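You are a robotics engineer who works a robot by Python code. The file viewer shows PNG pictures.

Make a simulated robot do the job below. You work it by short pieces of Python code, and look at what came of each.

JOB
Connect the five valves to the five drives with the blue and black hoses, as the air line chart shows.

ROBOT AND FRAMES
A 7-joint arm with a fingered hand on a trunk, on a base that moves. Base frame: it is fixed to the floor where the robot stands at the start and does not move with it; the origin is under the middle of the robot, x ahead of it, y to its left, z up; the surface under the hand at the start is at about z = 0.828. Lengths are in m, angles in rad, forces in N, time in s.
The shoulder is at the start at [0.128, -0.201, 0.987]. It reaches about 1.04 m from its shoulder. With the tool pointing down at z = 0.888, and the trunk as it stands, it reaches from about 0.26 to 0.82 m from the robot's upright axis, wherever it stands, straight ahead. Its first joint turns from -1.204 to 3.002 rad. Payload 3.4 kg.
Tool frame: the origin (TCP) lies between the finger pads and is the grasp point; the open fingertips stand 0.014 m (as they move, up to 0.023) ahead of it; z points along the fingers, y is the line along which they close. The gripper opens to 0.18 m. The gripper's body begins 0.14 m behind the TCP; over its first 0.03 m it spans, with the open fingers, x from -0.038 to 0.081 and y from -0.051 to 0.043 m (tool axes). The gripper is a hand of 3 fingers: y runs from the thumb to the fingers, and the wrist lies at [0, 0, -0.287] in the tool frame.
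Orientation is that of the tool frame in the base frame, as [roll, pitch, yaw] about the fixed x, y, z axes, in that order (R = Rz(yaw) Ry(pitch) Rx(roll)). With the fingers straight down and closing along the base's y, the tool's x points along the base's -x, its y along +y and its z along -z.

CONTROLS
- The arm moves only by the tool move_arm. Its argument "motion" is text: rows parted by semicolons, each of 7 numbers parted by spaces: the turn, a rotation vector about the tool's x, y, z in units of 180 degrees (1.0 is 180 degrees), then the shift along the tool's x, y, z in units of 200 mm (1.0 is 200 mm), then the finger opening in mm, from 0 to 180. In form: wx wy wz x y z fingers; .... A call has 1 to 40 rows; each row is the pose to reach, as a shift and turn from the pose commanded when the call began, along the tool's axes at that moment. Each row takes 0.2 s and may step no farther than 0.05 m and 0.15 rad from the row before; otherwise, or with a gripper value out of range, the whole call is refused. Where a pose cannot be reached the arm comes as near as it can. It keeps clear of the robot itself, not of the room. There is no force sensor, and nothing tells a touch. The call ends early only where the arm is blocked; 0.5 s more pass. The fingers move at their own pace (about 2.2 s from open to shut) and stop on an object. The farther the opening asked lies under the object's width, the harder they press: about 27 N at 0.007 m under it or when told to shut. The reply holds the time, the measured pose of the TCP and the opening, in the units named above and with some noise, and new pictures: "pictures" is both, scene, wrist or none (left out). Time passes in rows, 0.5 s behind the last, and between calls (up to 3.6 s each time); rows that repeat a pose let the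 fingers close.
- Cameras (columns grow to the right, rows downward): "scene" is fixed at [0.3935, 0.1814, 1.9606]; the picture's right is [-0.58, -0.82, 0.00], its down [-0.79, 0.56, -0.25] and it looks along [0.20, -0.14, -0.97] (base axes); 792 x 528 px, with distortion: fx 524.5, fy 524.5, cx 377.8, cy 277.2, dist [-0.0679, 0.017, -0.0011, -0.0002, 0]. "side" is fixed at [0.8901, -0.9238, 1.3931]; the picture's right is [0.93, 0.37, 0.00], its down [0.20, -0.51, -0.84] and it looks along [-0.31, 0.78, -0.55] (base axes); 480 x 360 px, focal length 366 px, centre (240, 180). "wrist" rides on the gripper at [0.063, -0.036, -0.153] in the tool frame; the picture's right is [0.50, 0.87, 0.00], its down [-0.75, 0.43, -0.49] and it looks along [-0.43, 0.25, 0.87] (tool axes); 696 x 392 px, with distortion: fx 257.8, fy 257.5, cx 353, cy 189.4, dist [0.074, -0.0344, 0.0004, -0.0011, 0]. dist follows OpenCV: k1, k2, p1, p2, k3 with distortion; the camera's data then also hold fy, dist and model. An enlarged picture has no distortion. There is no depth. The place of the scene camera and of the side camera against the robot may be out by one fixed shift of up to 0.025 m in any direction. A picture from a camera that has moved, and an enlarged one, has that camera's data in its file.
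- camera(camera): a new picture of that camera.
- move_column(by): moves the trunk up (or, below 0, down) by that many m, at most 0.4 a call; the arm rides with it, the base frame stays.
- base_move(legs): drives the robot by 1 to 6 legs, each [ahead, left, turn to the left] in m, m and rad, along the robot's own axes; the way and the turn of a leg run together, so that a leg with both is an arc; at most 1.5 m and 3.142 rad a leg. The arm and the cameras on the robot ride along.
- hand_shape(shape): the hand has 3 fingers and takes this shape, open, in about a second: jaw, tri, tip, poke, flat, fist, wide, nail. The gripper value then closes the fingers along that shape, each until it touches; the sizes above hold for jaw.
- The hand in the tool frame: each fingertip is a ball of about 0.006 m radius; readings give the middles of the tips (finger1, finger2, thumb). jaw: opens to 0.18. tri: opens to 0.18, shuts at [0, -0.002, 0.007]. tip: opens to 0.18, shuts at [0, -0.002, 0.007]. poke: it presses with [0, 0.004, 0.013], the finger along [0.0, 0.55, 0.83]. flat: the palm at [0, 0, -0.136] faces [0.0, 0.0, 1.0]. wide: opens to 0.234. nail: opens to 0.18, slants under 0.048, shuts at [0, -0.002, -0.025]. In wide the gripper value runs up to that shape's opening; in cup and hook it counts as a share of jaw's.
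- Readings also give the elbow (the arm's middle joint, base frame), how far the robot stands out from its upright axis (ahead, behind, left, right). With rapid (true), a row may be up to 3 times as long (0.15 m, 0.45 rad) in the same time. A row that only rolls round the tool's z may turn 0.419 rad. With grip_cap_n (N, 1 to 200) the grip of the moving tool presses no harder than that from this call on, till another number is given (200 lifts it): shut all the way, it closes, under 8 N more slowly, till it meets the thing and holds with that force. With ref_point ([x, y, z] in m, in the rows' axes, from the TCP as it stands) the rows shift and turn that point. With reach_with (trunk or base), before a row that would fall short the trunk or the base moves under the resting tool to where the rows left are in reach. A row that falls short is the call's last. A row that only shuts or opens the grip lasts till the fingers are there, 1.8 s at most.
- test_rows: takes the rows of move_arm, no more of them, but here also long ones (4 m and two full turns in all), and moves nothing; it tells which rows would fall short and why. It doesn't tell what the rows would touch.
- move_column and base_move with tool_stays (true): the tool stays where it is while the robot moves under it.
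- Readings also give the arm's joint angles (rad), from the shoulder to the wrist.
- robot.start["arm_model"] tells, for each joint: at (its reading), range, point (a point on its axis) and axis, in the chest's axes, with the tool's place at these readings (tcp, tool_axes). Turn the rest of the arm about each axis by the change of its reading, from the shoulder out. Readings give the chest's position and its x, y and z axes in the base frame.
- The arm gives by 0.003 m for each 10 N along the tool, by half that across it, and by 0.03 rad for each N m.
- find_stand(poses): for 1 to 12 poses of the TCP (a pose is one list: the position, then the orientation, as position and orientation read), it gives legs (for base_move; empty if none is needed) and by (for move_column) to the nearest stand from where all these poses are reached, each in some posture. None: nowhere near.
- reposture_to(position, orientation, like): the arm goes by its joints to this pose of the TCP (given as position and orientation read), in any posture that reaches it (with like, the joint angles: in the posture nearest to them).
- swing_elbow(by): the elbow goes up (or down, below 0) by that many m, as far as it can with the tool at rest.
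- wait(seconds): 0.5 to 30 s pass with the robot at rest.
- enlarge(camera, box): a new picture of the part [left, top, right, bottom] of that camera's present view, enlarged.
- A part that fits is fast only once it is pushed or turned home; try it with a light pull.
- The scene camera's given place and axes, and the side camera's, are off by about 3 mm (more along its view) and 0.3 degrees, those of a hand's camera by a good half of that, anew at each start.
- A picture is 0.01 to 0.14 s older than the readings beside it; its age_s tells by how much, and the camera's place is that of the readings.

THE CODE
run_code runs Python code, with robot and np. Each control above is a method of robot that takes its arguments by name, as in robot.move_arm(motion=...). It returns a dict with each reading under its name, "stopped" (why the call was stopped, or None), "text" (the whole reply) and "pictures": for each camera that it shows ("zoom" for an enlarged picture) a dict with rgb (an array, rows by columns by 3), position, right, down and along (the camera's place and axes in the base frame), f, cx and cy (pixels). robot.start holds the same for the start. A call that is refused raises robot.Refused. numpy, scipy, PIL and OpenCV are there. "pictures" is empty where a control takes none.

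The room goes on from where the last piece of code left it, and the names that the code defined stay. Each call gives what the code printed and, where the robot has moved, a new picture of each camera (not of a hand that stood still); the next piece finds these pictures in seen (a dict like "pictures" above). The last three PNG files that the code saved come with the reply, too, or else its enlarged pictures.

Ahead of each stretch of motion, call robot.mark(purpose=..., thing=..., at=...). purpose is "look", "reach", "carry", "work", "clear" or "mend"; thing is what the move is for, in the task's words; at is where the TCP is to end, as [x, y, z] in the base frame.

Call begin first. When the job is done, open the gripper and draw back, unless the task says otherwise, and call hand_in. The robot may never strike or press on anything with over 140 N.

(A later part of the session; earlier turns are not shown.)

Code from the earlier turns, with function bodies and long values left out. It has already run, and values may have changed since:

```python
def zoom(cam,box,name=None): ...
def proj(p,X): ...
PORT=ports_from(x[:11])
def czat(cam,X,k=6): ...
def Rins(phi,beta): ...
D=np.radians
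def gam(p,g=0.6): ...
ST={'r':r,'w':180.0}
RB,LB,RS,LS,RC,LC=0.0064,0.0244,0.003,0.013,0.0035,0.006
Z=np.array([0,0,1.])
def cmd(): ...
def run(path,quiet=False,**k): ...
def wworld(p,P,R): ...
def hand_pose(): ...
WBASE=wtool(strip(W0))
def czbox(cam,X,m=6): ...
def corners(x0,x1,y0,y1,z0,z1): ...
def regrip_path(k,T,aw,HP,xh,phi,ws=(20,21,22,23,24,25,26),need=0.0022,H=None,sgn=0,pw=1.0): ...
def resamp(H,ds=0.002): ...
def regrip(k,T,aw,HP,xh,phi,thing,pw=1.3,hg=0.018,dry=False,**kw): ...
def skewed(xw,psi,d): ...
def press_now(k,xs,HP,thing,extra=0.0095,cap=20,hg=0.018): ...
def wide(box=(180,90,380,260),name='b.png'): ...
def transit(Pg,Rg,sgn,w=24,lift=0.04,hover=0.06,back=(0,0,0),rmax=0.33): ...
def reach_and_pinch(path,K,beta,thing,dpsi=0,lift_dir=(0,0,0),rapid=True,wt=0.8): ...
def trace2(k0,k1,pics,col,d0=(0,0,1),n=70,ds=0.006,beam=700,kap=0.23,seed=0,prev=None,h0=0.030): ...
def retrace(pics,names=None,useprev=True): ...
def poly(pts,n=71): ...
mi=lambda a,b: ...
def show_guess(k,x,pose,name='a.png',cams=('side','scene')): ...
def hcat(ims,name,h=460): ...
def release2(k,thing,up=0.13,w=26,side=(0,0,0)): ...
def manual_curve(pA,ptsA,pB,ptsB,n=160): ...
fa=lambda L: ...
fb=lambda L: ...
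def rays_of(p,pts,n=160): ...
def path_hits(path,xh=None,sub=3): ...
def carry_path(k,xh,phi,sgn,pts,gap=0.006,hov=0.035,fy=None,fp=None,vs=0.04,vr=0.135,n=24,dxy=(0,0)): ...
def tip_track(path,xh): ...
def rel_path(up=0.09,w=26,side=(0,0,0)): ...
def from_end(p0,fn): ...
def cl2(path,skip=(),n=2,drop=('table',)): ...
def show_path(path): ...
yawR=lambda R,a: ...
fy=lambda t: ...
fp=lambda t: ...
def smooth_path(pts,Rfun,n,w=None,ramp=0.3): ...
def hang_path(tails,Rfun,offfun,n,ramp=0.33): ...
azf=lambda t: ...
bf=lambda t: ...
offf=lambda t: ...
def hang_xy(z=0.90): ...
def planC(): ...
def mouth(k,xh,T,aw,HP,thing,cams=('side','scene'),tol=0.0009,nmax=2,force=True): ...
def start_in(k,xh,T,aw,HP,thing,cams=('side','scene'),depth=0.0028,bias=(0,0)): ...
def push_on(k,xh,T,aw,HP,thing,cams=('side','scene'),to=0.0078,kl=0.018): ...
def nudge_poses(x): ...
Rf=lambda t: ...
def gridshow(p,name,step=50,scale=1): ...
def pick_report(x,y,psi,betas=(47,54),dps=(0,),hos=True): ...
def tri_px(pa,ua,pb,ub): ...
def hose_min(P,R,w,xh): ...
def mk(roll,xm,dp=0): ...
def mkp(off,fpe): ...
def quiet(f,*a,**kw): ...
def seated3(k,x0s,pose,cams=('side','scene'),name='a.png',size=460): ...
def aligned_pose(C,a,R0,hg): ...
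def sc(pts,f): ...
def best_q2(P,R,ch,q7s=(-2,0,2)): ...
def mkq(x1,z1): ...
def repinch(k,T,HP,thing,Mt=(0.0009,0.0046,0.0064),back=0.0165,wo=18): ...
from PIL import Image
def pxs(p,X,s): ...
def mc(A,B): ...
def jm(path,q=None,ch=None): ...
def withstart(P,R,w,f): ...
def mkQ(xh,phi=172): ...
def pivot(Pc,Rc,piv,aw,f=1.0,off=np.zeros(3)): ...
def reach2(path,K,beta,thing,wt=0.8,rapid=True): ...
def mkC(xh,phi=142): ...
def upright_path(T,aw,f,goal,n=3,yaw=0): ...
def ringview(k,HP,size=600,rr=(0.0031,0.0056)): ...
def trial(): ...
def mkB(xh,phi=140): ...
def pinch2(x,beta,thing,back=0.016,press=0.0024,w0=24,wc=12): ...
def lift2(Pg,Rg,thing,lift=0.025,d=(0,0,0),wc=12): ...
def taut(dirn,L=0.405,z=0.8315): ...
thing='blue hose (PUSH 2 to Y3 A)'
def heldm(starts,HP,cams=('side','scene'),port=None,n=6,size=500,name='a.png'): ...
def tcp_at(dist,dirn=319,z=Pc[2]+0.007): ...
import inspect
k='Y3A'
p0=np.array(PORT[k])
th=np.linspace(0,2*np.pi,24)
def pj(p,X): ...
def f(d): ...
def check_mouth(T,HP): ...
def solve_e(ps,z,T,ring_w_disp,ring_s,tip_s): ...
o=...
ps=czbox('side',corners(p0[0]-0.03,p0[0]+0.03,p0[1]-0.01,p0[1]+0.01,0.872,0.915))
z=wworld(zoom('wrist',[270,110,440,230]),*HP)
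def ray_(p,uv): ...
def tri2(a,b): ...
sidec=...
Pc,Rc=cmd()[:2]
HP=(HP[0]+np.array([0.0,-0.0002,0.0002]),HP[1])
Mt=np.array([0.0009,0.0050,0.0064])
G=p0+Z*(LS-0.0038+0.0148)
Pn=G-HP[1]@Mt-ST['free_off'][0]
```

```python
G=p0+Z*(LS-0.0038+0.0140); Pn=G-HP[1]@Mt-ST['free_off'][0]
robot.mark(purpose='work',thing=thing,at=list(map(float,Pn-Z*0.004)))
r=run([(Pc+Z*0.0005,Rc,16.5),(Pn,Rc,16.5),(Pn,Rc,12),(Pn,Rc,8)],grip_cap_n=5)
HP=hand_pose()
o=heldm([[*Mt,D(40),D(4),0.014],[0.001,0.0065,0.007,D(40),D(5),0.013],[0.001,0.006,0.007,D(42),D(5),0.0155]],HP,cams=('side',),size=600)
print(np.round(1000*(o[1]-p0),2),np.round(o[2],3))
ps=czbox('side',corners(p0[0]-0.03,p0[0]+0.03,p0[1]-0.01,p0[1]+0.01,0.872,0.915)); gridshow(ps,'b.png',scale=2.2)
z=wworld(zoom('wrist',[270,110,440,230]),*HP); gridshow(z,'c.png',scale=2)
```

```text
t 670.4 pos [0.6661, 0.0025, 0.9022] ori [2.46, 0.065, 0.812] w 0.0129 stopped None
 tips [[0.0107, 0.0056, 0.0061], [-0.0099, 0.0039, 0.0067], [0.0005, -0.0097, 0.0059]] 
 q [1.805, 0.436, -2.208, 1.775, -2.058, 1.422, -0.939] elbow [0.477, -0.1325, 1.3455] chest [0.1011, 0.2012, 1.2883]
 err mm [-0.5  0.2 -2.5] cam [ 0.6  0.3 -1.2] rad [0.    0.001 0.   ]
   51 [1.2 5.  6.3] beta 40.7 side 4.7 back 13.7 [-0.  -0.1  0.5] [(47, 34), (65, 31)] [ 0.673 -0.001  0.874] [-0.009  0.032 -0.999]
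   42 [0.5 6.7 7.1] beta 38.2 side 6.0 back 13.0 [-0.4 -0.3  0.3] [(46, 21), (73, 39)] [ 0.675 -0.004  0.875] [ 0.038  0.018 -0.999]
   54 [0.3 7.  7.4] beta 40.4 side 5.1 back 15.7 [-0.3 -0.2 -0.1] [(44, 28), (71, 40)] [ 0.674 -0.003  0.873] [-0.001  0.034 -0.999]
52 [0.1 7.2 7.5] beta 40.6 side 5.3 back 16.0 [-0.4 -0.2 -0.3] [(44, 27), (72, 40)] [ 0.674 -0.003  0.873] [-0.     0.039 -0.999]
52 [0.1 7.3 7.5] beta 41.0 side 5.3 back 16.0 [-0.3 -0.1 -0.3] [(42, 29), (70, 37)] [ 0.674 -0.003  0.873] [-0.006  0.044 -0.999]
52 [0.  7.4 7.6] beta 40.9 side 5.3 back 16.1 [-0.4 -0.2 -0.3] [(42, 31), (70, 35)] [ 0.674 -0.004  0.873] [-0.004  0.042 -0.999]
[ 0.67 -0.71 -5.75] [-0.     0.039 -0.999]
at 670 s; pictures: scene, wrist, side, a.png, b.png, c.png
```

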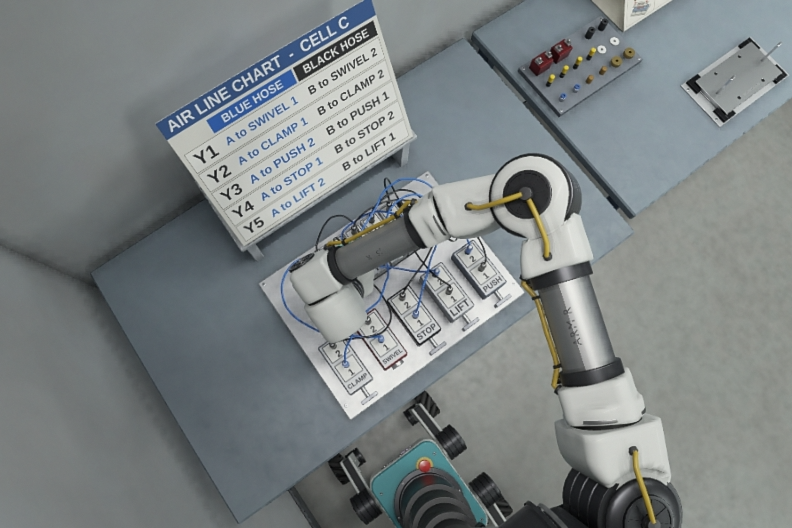

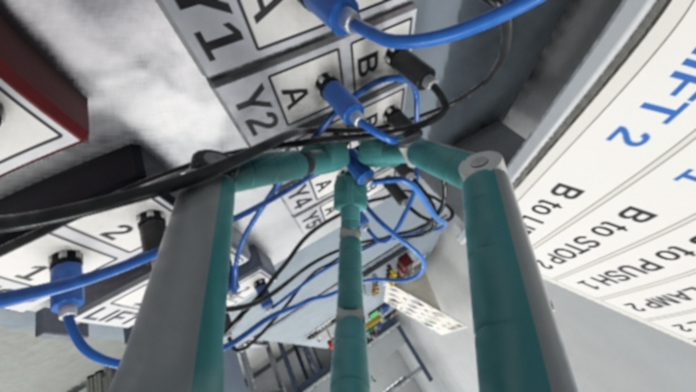

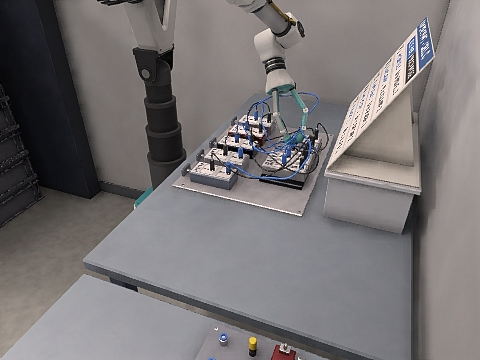

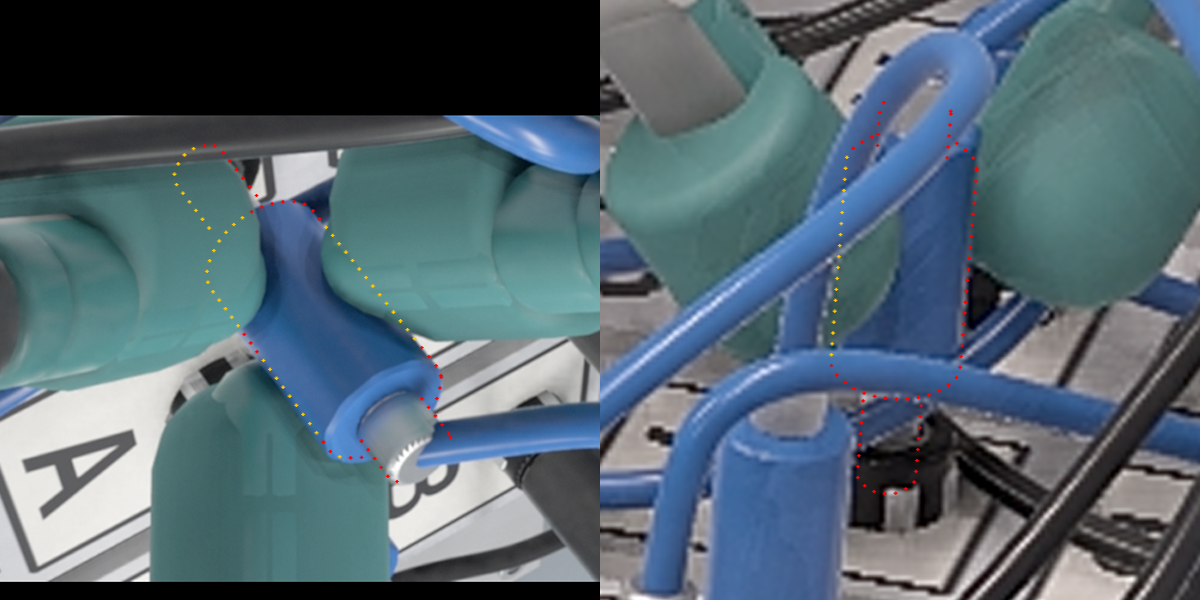

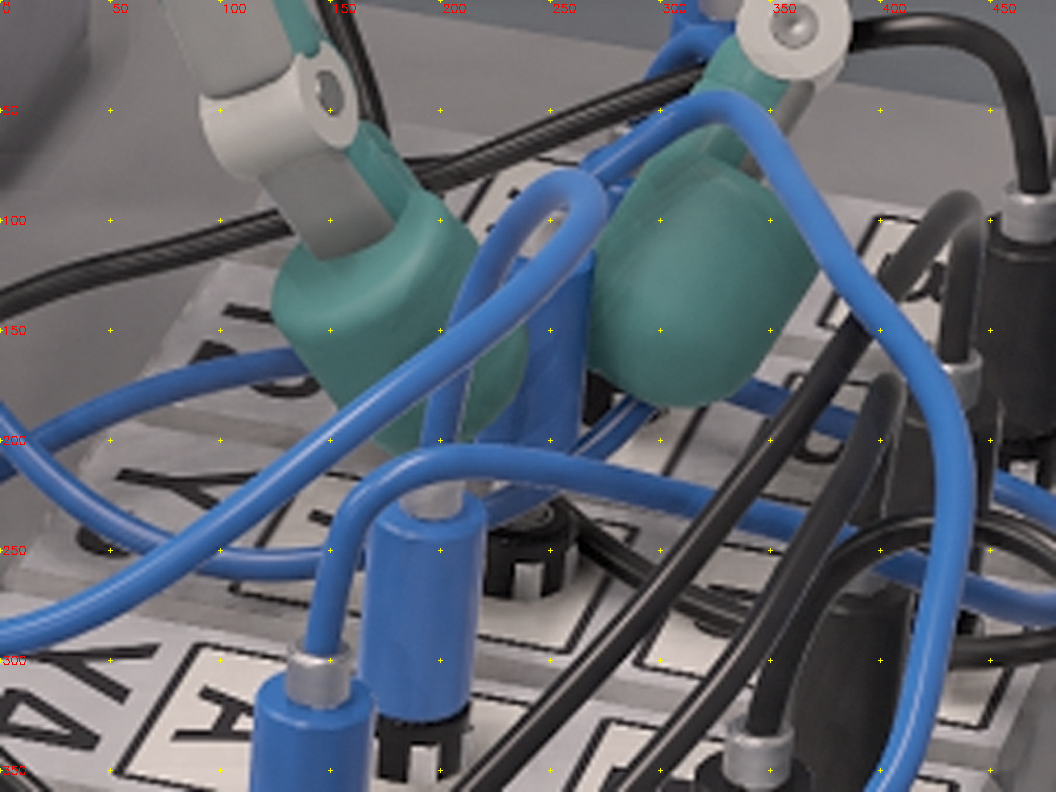

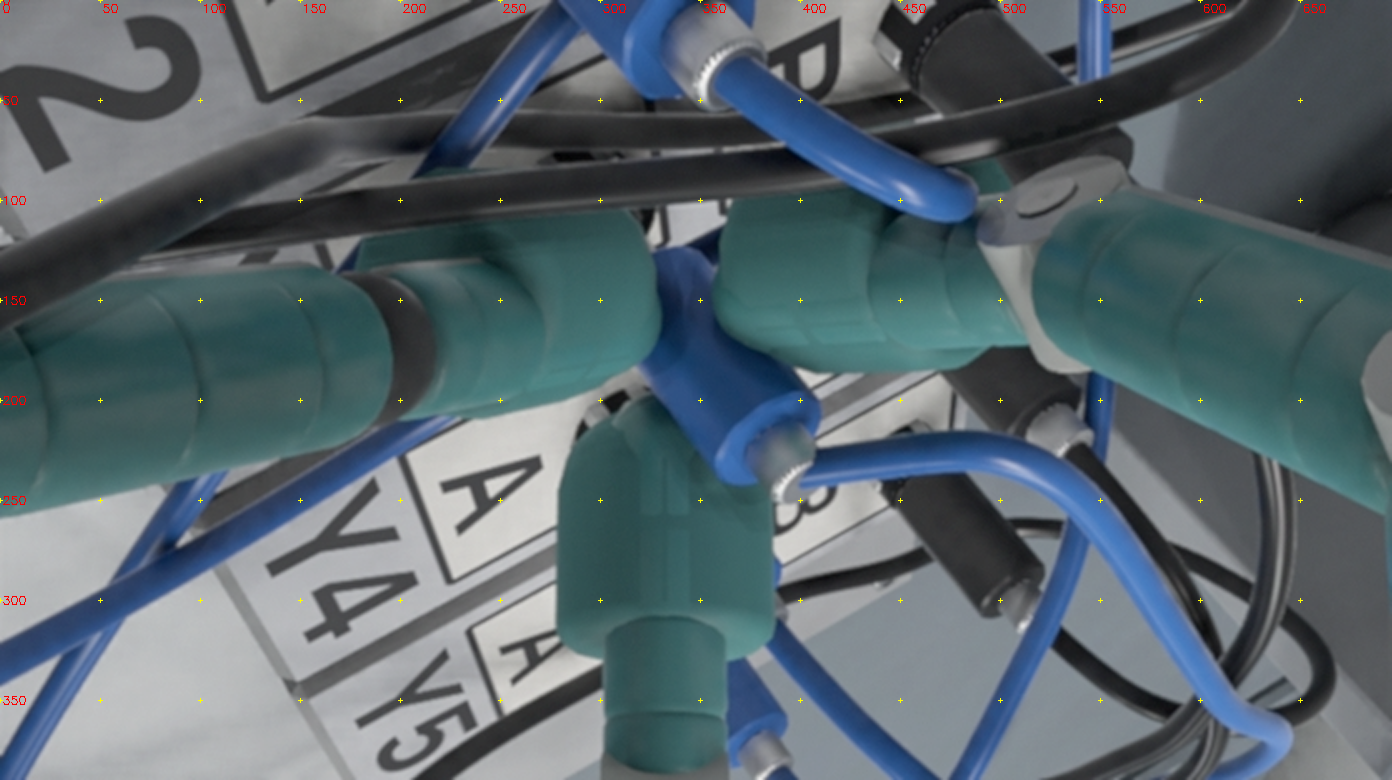

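```python
def b5tri(sidepts,wpts):
    sidec=resamp(np.array([(*s_,0) for s_ in sidepts],float),0.5)[:,:2]
    for uv in wpts:
        c_=[(tri2(ray_(z,uv),ray_(ps,s_)),s_) for s_ in sidec]; (X,e_),s_=min(c_,key=lambda t:t[0][1]); print(uv,np.round(s_),np.round((X-p0)*1000,1),round(e_*1000,2))
b5tri([(295,187),(268,208),(248,222),(224,234),(190,247),(150,255),(100,255),(50,232),(0,190)],[(346,127),(353,123),(360,119),(215,213),(150,250)])
xh=np.array([0.0012,0.005,0.0063,D(40.7),D(4.7),0.0137])
Pc,Rc=cmd()[:2]; dz=0.0042; lat=np.array([0,0.0004,0])
robot.mark(purpose='work',thing=thing,at=list(map(float,Pc-Z*dz)))
r=run([(Pc+lat*min(1,(i+1)/2)-Z*dz*(i+1)/3,Rc,8) for i in range(3)])
HP=hand_pose()
o=heldm([xh,[0.001,0.0065,0.007,D(40),D(5),0.0125],[0.001,0.0055,0.0065,D(42),D(5),0.0115]],HP,cams=('side',),size=600)
print(np.round(1000*(o[1]-p0),2),np.round(o[2],3))
ps=czbox('side',corners(p0[0]-0.03,p0[0]+0.03,p0[1]-0.01,p0[1]+0.01,0.872,0.915)); gridshow(ps,'b.png',scale=2.2)
z=wworld(zoom('wrist',[270,110,440,230]),*HP); gridshow(z,'c.png',scale=2)
```

```text
(346, 127) [260. 214.] [6.3 0.  6.4] 0.0
(353, 123) [266. 209.] [7.6 1.3 7.3] 0.05
(360, 119) [273. 204.] [8.9 2.8 8.4] 0.0
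(215, 213) [116. 255.] [-25.8 -18.2  -2.8] 0.03
(150, 250) [ 53. 234.] [-43.1 -16.7  -0.7] 0.03
t 671.3 pos [0.6677, 0.003, 0.9006] ori [2.458, 0.066, 0.812] w 0.0129 stopped None
 tips [[0.0104, 0.006, 0.0059], [-0.0103, 0.0048, 0.0062], [0.0, -0.0073, 0.0057]] 
 q [1.798, 0.433, -2.21, 1.768, -2.063, 1.422, -0.935] elbow [0.4784, -0.1321, 1.3457] chest [0.1007, 0.2003, 1.2886]
 err mm [1.1 0.3 0.1] cam [1.5 1.  0.9] rad [-0.002 -0.     0.001]
   60 [0.7 5.  6.2] beta 33.3 side 3.4 back 12.9 [-0.5 -0.2  0.1] [(46, 35), (66, 37)] [ 0.676 -0.004  0.874] [ 0.069 -0.074 -0.995]
   47 [1.4 5.2 6.5] beta 42.4 side 2.8 back 12.0 [ 1.   0.6 -0. ] [(39, 33), (63, 27)] [ 0.674 -0.001  0.875] [-0.053  0.027 -0.998]
   52 [1.9 4.5 6.1] beta 40.2 side 2.4 back 11.1 [ 0.1  0.2 -0.9] [(44, 37), (61, 27)] [ 0.674 -0.     0.875] [-0.03  -0.004 -1.   ]
50 [0.9 4.8 6.1] beta 33.0 side 3.2 back 12.6 [-0.5 -0.3  0.3] [(47, 30), (65, 34)] [ 0.676 -0.004  0.874] [ 0.071 -0.082 -0.994]
49 [0.7 5.2 6.2] beta 33.8 side 4.0 back 13.0 [-0.2 -0.1  0.1] [(44, 31), (65, 32)] [ 0.676 -0.004  0.874] [ 0.07  -0.062 -0.996]
49 [0.6 5.3 6.3] beta 31.0 side 3.9 back 13.3 [-0.6 -0.3 -0.4] [(44, 29), (66, 34)] [ 0.676 -0.004  0.874] [ 0.104 -0.096 -0.99 ]
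[ 2.31 -0.94 -4.72] [ 0.071 -0.082 -0.994]
at 671 s; pictures: scene, wrist, side, a.png, b.png, c.png
```

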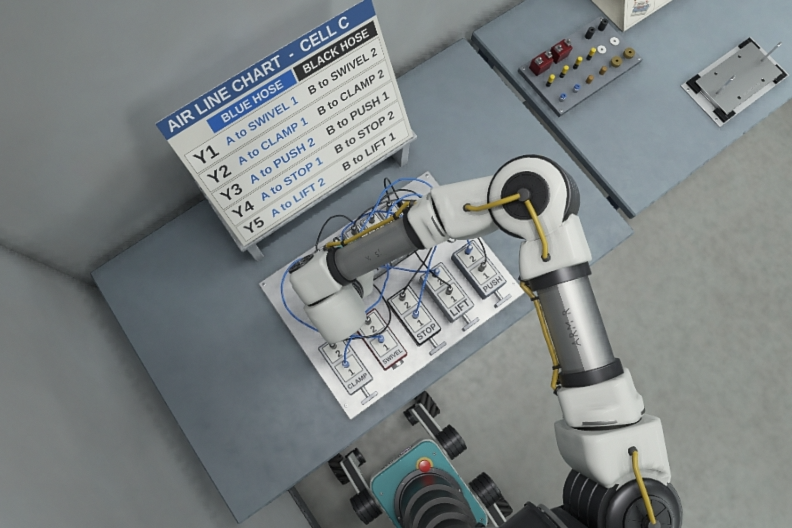

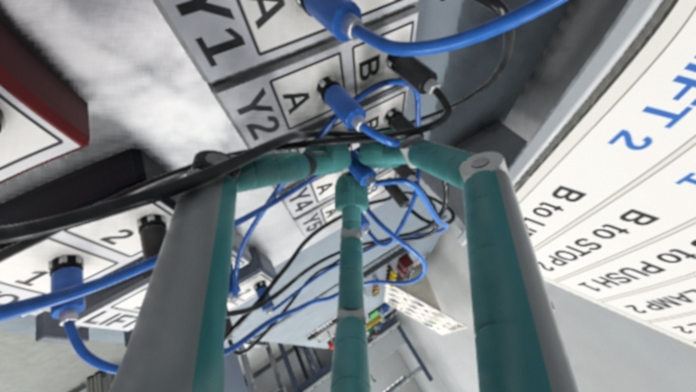

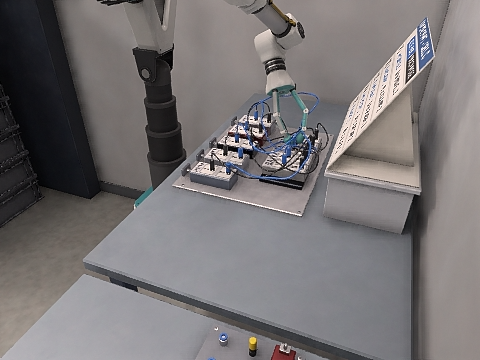

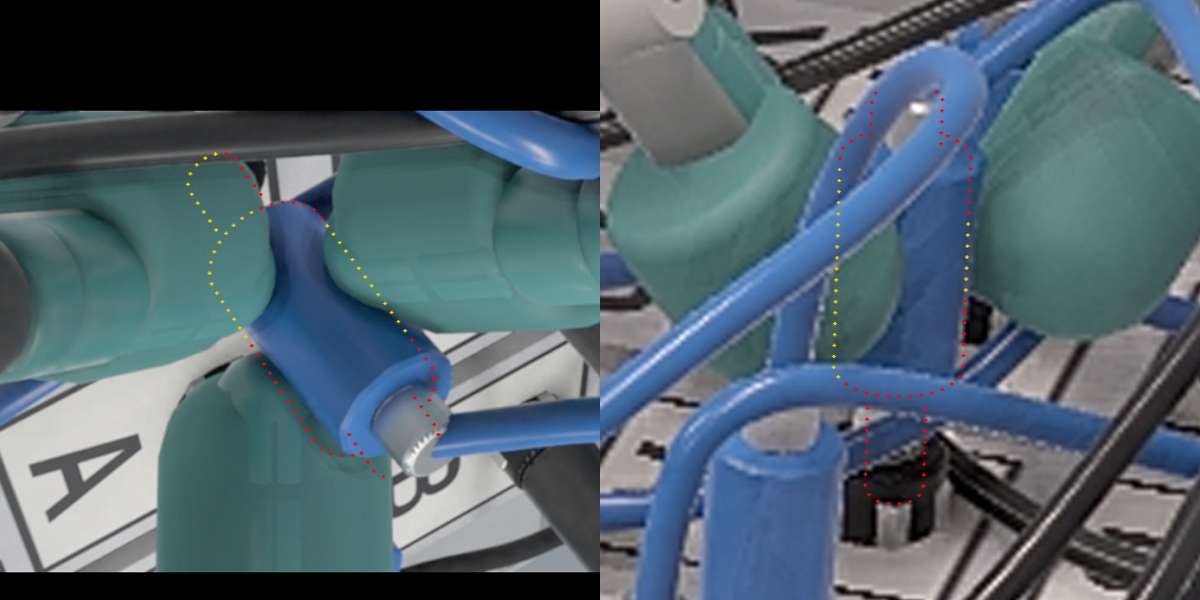

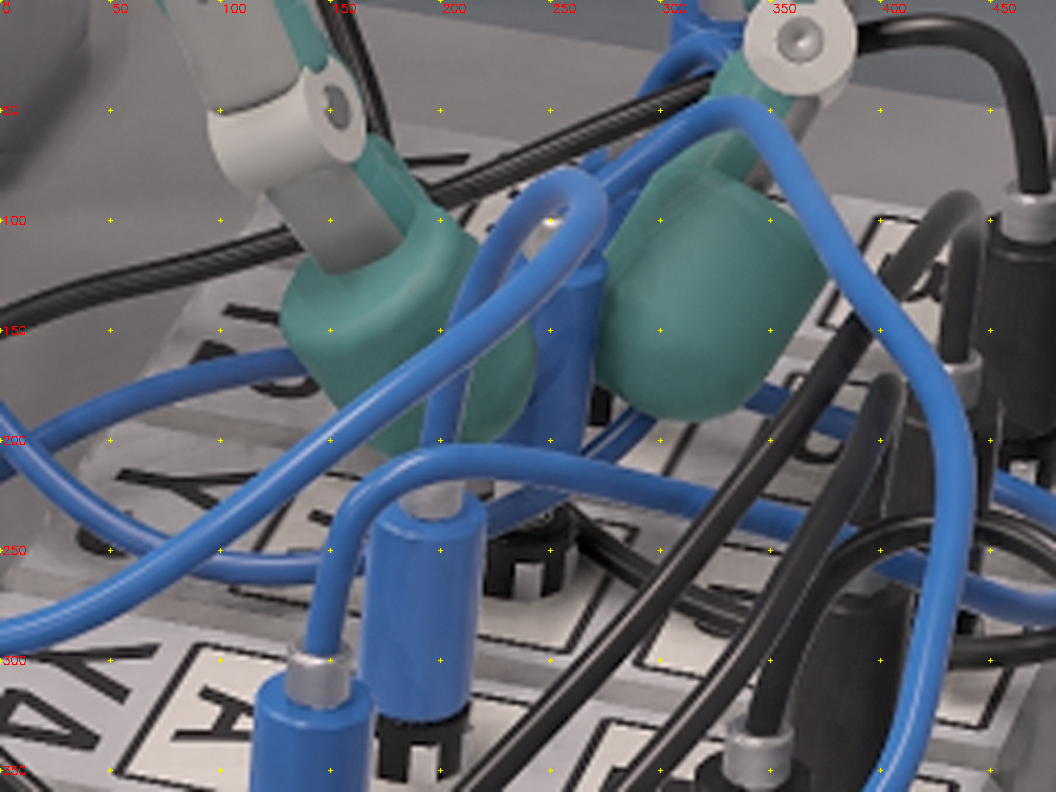

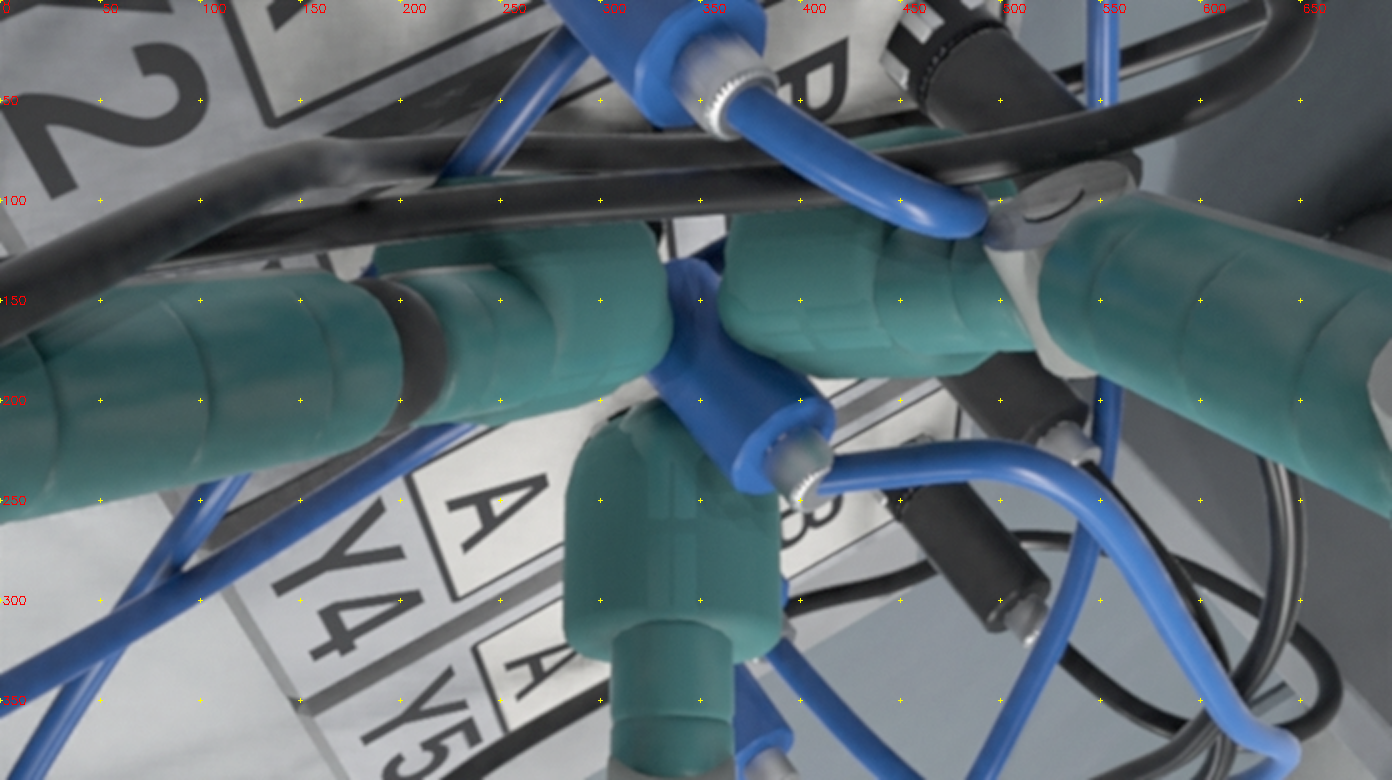

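```python
o=heldm([[0.001,0.005,0.0062,D(b_),D(s_),bk] for b_ in (40,45) for s_ in (-1,3) for bk in (0.0115,0.013)],HP,cams=('side',),size=700,n=5)
print(np.round(1000*(o[1]-p0),2),np.round(o[2],3))
zs=czat('side',p0+Z*0.012); Image.fromarray(gam(zs,0.7)).resize((1200,900),Image.BICUBIC).save('b.png')
```

```text
49 [1.5 5.  6.2] beta 42.3 side 2.6 back 11.8 [-0.5 -0.3 -0.2] [(39, 33), (63, 28)] [ 0.673 -0.001  0.875] [-0.054  0.023 -0.998]
   45 [0.8 5.6 6.4] beta 46.7 side 2.2 back 12.8 [ 0.1 -0.   0.5] [(34, 24), (60, 32)] [ 0.672 -0.     0.874] [-0.113  0.07  -0.991]
   49 [1.8 4.8 6.1] beta 39.9 side 2.1 back 11.5 [-0.2 -0.1 -0.4] [(42, 37), (62, 25)] [ 0.674 -0.001  0.875] [-0.029 -0.012 -1.   ]
   53 [1.2 5.9 6.3] beta 42.1 side 2.7 back 12.7 [-0.8 -0.5  0.4] [(40, 35), (64, 30)] [ 0.673 -0.002  0.874] [-0.049  0.021 -0.999]
   38 [1.6 4.4 6. ] beta 43.3 side 2.0 back 11.4 [-0.3 -0.1 -0.3] [(40, 30), (63, 23)] [ 0.672 -0.     0.875] [-0.074  0.027 -0.997]
   51 [1.3 5.4 6.1] beta 42.9 side 2.6 back 12.3 [-0.5 -0.3 -0.1] [(37, 32), (62, 30)] [ 0.673 -0.001  0.874] [-0.061  0.03  -0.998]
   48 [1.5 5.  6.2] beta 43.6 side 3.2 back 11.9 [-0.4 -0.2 -0.4] [(38, 31), (59, 28)] [0.673 0.    0.875] [-0.064  0.046 -0.997]
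   52 [1.3 5.6 6.3] beta 42.0 side 2.6 back 12.6 [-0.8 -0.5  0.4] [(39, 33), (65, 31)] [ 0.673 -0.001  0.874] [-0.05   0.02  -0.999]
51 [1.2 5.7 6.3] beta 42.1 side 2.6 back 12.6 [-0.9 -0.5  0.5] [(38, 30), (66, 33)] [ 0.673 -0.002  0.874] [-0.051  0.021 -0.998]
44 [1.3 5.9 6.4] beta 40.5 side 2.8 back 12.7 [-0.4 -0.3  0.3] [(40, 33), (64, 25)] [ 0.674 -0.002  0.874] [-0.028  0.003 -1.   ]
43 [1.1 6.2 6.5] beta 40.8 side 2.6 back 13.0 [0.3 0.  1.2] [(38, 32), (66, 25)] [ 0.674 -0.002  0.874] [-0.035  0.004 -0.999]
[-0.12  1.28 -4.51] [-0.051  0.021 -0.998]
at 671 s; pictures: a.png, b.png
```

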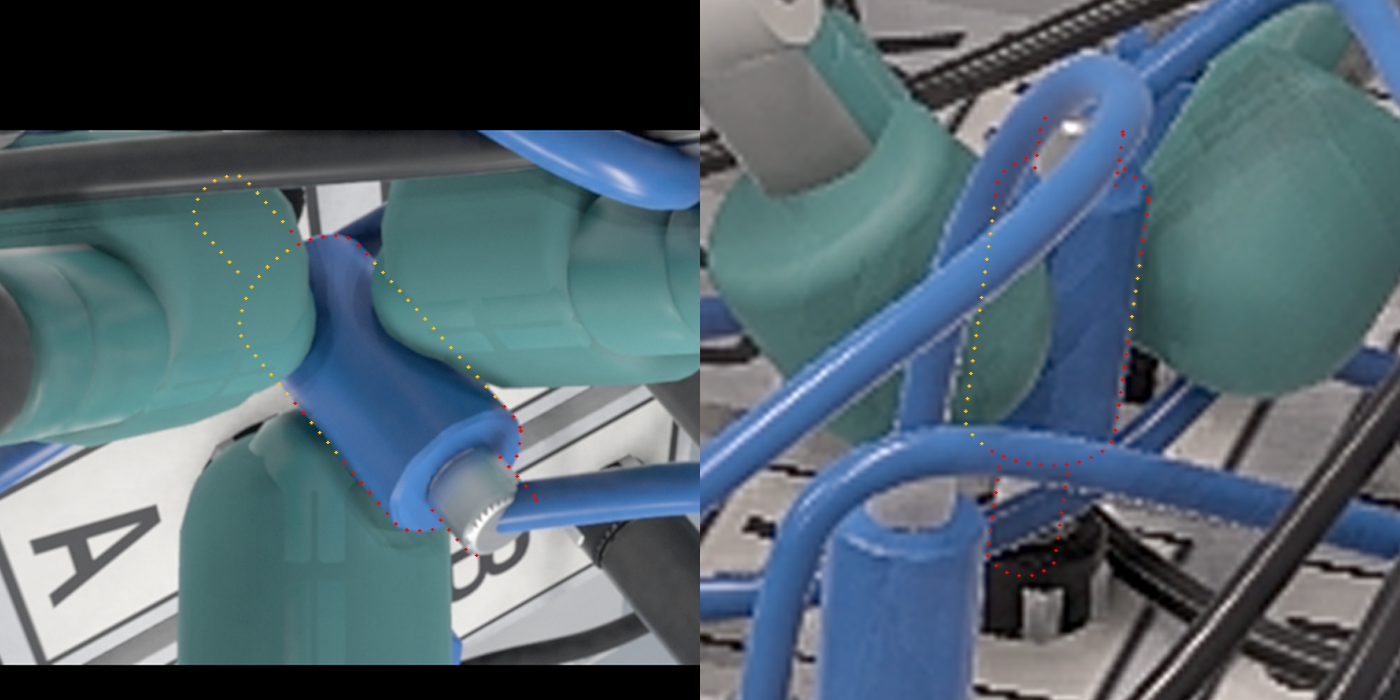

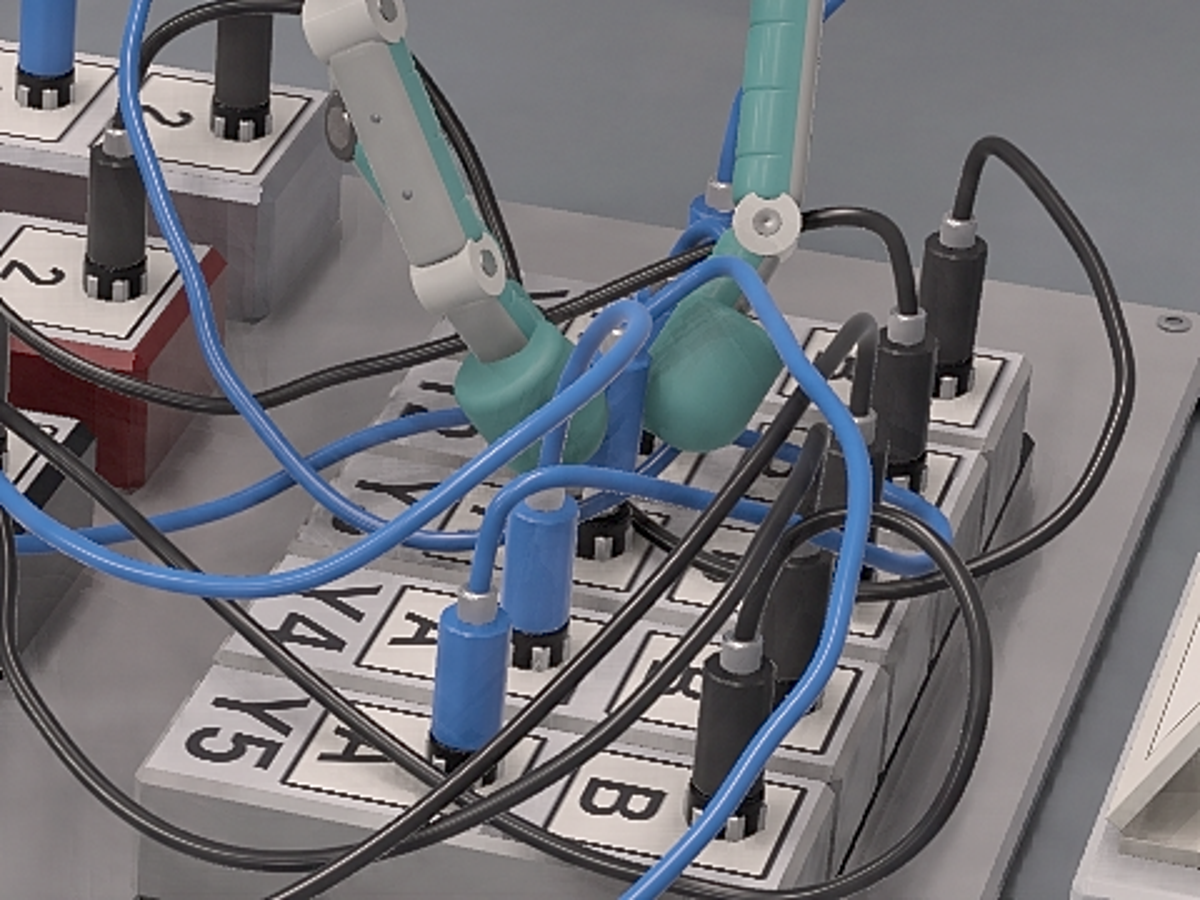

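```python
xh,T,aw,_=o
Pc,Rc=cmd()[:2]; off=HP[0]-Pc
P1,R1=pivot(Pc,Rc,p0,np.array([-0.045,0.02,-0.9988]),1.0,off); print(np.round((P1-Pc)*1000,1))
ex=np.array([-0.0005,0.0003,0])
robot.mark(purpose='work',thing=thing,at=list(map(float,P1-Z*0.003)))
r=run([(P1+Z*0.0004,R1,8),(P1+ex*0.5-Z*0.001,R1,8),(P1+ex-Z*0.002,R1,8),(P1+ex-Z*0.003,R1,8)])
HP=hand_pose()
o=heldm([[0.0012,0.0055,0.0063,D(b_),D(3),bk] for b_ in (39,44) for bk in (0.010,0.0122)],HP,cams=('side',),size=700,n=5)
print(np.round(1000*(o[1]-p0),2),np.round(o[2],3))
ps=czbox('side',corners(p0[0]-0.03,p0[0]+0.03,p0[1]-0.01,p0[1]+0.01,0.872,0.915)); gridshow(ps,'b.png',scale=2.2)
z=wworld(zoom('wrist',[270,110,440,230]),*HP); gridshow(z,'c.png',scale=2)
```

```text
[-1.   0.5 -0.4]
t 672.5 pos [0.6672, 0.004, 0.897] ori [2.405, 0.047, 0.807] w 0.013 stopped None
 tips [[0.0105, 0.0072, 0.0062], [-0.0103, 0.0048, 0.0062], [0.0, -0.0072, 0.0049]] 
 q [1.784, 0.408, -2.224, 1.789, -2.117, 1.449, -0.862] elbow [0.4796, -0.1271, 1.3416] chest [0.1004, 0.2004, 1.2886]
 err mm [ 2.2  0.6 -0.1] cam [ 0.2  1.9 -1.1] rad [-0.005 -0.007 -0.002]
   55 [1.8 5.3 6.3] beta 37.6 side 0.4 back 10.5 [-0.4 -0.2 -0.1] [(46, 36), (65, 32)] [ 0.674 -0.002  0.872] [ 0.031 -0.085 -0.996]
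   60 [1.3 6.1 6.4] beta 43.6 side 1.9 back 11.8 [-0.3 -0.2  0.3] [(40, 32), (64, 38)] [ 0.673 -0.001  0.871] [-0.027  0.006 -1.   ]
   56 [1.7 5.2 6.3] beta 45.2 side 2.9 back 10.7 [-0.1  0.  -0.3] [(44, 30), (63, 38)] [0.672 0.001 0.872] [-0.035  0.039 -0.999]
   62 [1.4 6.  6.3] beta 44.3 side 2.4 back 11.7 [-0.4 -0.3  0.5] [(38, 32), (64, 39)] [ 0.673 -0.     0.871] [-0.029  0.022 -0.999]
63 [1.4 6.  6.3] beta 44.3 side 2.5 back 11.7 [-0.4 -0.3  0.5] [(38, 33), (64, 39)] [ 0.673 -0.     0.871] [-0.028  0.022 -0.999]
61 [1.4 5.9 6.3] beta 44.0 side 2.3 back 11.6 [-0.4 -0.3  0.5] [(39, 32), (64, 39)] [ 0.673 -0.     0.871] [-0.027  0.017 -0.999]
60 [1.  6.4 6.6] beta 49.7 side 4.0 back 12.1 [0.2 0.1 0.2] [(39, 31), (63, 39)] [0.672 0.001 0.871] [-0.077  0.107 -0.991]
[-0.49  2.49 -7.06] [-0.028  0.022 -0.999]
at 672 s; pictures: scene, wrist, side, a.png, b.png, c.png
```

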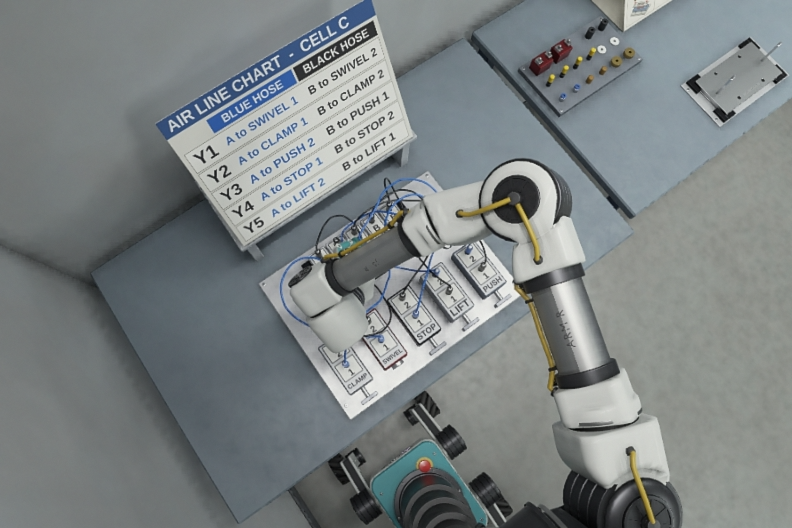

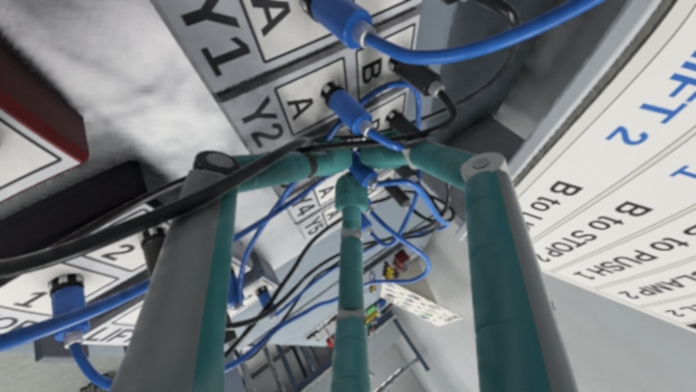

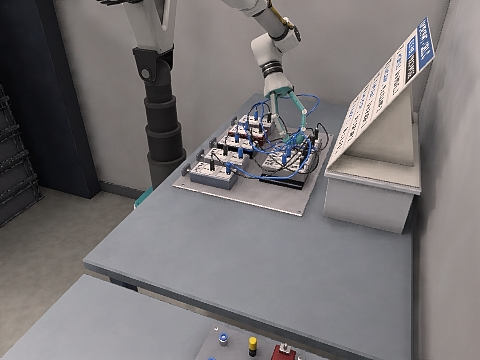

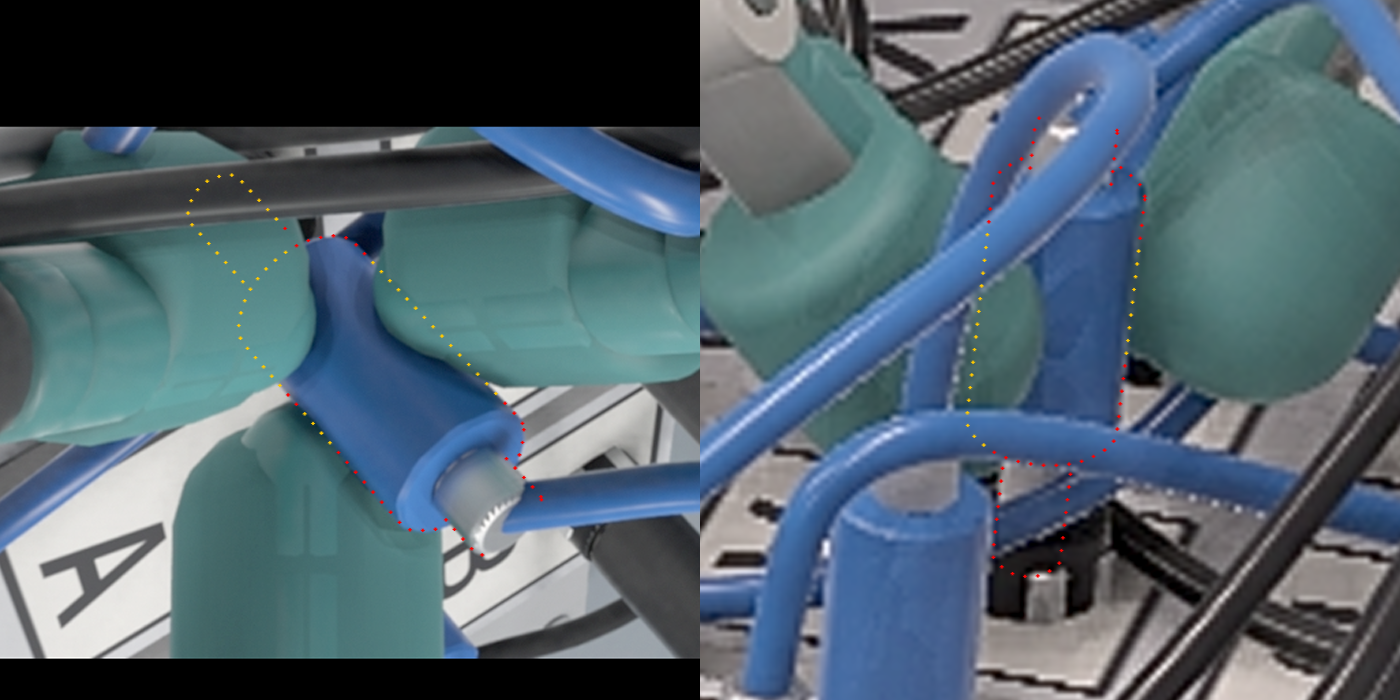

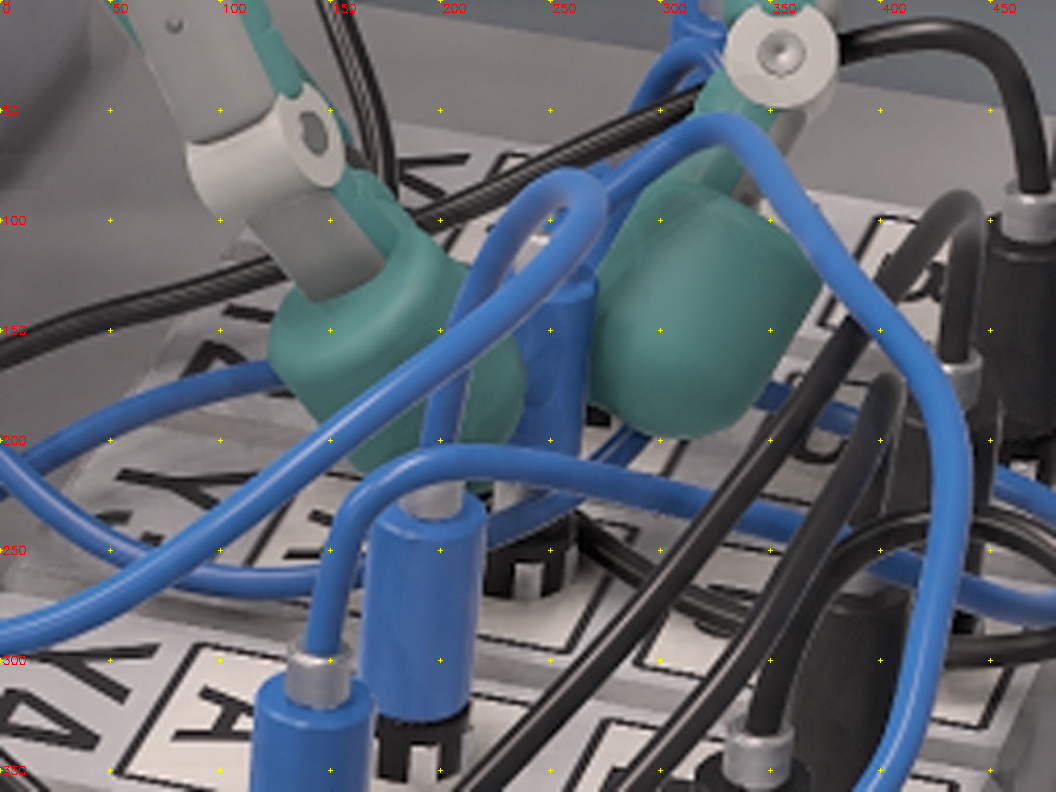

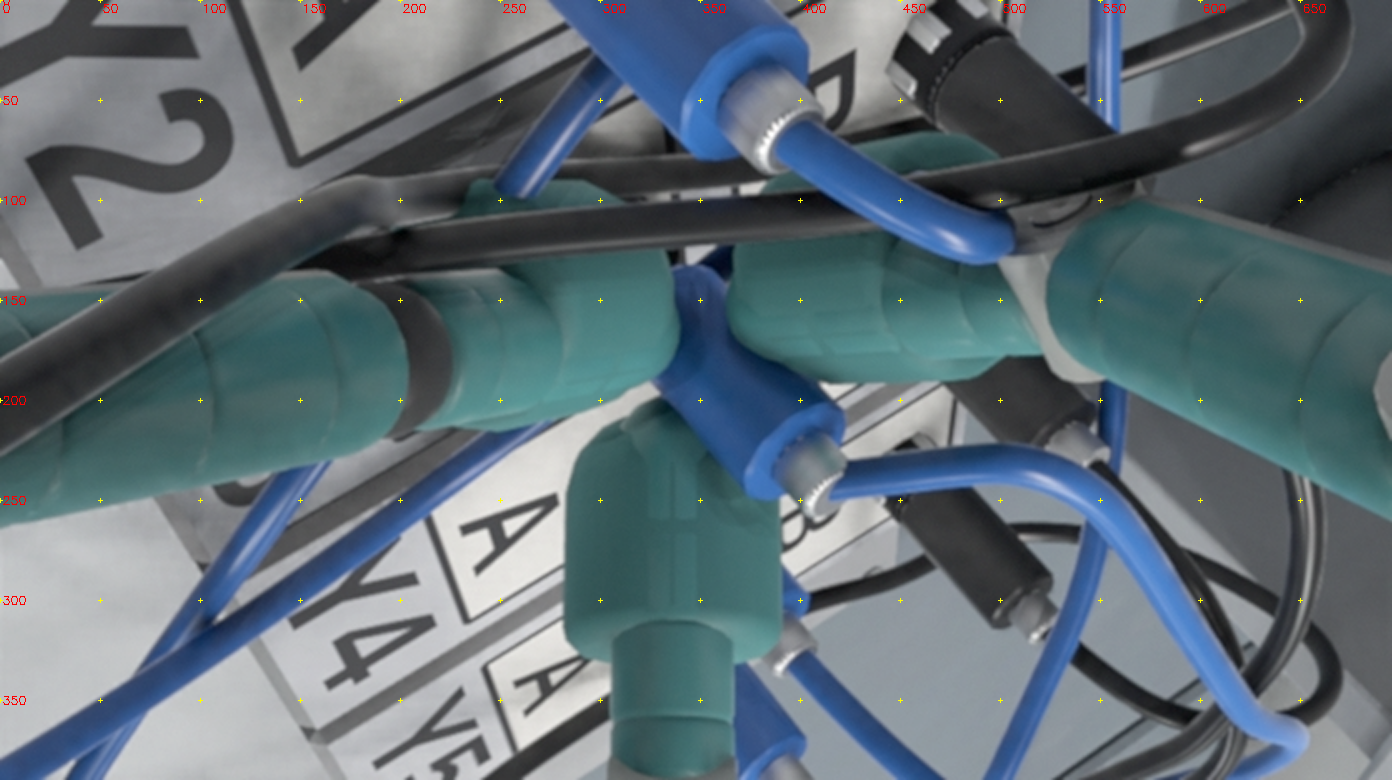

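```python
xh,T,aw,_=o
def tri_curve(sidepts,wpts,verbose=True):
    sidec=resamp(np.array([(*s_,0) for s_ in sidepts],float),0.5)[:,:2]; out=[]
    for uv in wpts:
        c_=[(tri2(ray_(z,uv),ray_(ps,s_)),s_) for s_ in sidec]; (X,e_),s_=min(c_,key=lambda t:t[0][1]); out.append(X)
        if verbose: print(uv,np.round(s_),np.round((X-p0)*1000,1),round(e_*1000,2))
    return np.array(out)
own=tri_curve([(255,105),(275,88),(300,68),(322,55),(340,62),(365,95),(400,145),(425,180),(437,220),(433,270),(420,320),(402,355)],[(420,242),(450,238),(500,230),(540,245),(570,285),(600,330),(625,358),(648,372)])
print('b5 up'); b5u=tri_curve([(288,55),(295,35),(310,22),(325,25),(335,45)],[(392,122),(430,145),(480,172-50),(495,122)][:0]+[(395,73),(430,100),(470,120),(495,122)])
print('k5'); k5n=tri_curve([(0,163),(60,140),(125,122),(190,98),(250,72),(320,42),(385,20),(430,14),(455,30)],[(150,135),(200,126),(300,114),(400,102),(500,90),(600,70),(650,35)])
for g in (5,6,7,8):
    c_=p0+Z*(g/1000+0.024); u=proj(ps,c_+np.c_[np.cos(th),np.sin(th),0*th]*0.0064); print(g,'top face: right',np.round(u[u[:,0].argmax()],1),'front',np.round(u[u[:,1].argmax()],1))
c_=np.array(PORT['Y4A'])+Z*0.024; u=proj(ps,c_+np.c_[np.cos(th),np.sin(th),0*th]*0.0064); print('Y4A top face: right',np.round(u[u[:,0].argmax()],1),'front',np.round(u[u[:,1].argmax()],1))
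for ph in (120,135,150,165):
  for w_ in (24,30,36):
    Pu=p0+Z*(0.0065+0.018+0.0068); print(ph,w_,cl2([(Pu,Rins(D(ph),0),w_),(Pu+Z*0.001,Rins(D(ph),0),w_)],skip=(k,),n=3))
```

```text
(420, 242) [255. 105.] [ 1.9  2.3 35.4] 0.2
(450, 238) [274.  88.] [ 6.   5.1 39.5] 0.01
(500, 230) [308.  64.] [12.8  9.4 45.6] 0.02
(540, 245) [408. 344.] [ 60.3 -75.   19.5] 0.01
(570, 285) [341.  63.] [24.7 -9.  56.3] 0.0
(600, 330) [357.  84.] [ 33.3 -30.7  62.1] 0.02
(625, 358) [381. 118.] [ 44.4 -53.8  65.7] 0.01
(648, 372) [429. 193.] [ 63.2 -87.3  66. ] 0.0
b5 up
(395, 73) [289.  52.] [ 0.1 46.7 30. ] 0.01
(430, 100) [297.  33.] [ 2.1 44.9 36.4] 0.01
(470, 120) [311.  22.] [ 6.1 42.  41.5] 0.03
(495, 122) [328.  31.] [11.4 38.1 41.8] 0.0
k5
(150, 135) [143. 115.] [-35.4  37.3   9.2] 0.05
(200, 126) [172. 105.] [-27.9  38.2  13.4] 0.04
(300, 114) [229.  81.] [-13.6  39.4  22.3] 0.05
(400, 102) [285.  57.] [ 0.3 40.8 31.1] 0.01
(500, 90) [340.  35.] [14.  41.8 39.4] 0.04
(600, 70) [399.  18.] [28.5 42.8 46.3] 0.05
(650, 35) [439.  20.] [38.3 44.8 46.7] 0.02
5 top face: right [268.3 131.5] front [248.4 141.8]
6 top face: right [268.6 128. ] front [248.7 138.3]
7 top face: right [269.  124.4] front [249.1 134.7]
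8 top face: right [269.3 120.9] front [249.4 131.1]
Y4A top face: right [219.8 229.4] front [199.  240.5]
120 24 [('Y3B', 5), ('Y4A', 13), ('Y2A', 15)]
120 30 [('Y3B', 4), ('Y4A', 12), ('Y2A', 14)]
120 36 [('Y3B', 2), ('Y4A', 12), ('Y2A', 13)]
135 24 [('Y4A', 6), ('Y3B', 8), ('Y2A', 21)]
135 30 [('Y4A', 5), ('Y3B', 7), ('Y2A', 20)]
135 36 [('Y4A', 4), ('Y3B', 5), ('Y2A', 20)]
150 24 [('Y4A', 4), ('Y3B', 14), ('Y2B', 20)]
150 30 [('Y4A', 2), ('Y3B', 13), ('Y2B', 20)]
150 36 [('Y4A', 0), ('Y3B', 13), ('Y2B', 19)]
165 24 [('Y4A', 6), ('Y2B', 18), ('Y2A', 20)]
165 30 [('Y4A', 5), ('Y2B', 17), ('Y2A', 20)]
165 36 [('Y4A', 4), ('Y2B', 16), ('Y2A', 20)]
at 672 s; pictures: none, as the robot has not moved
```

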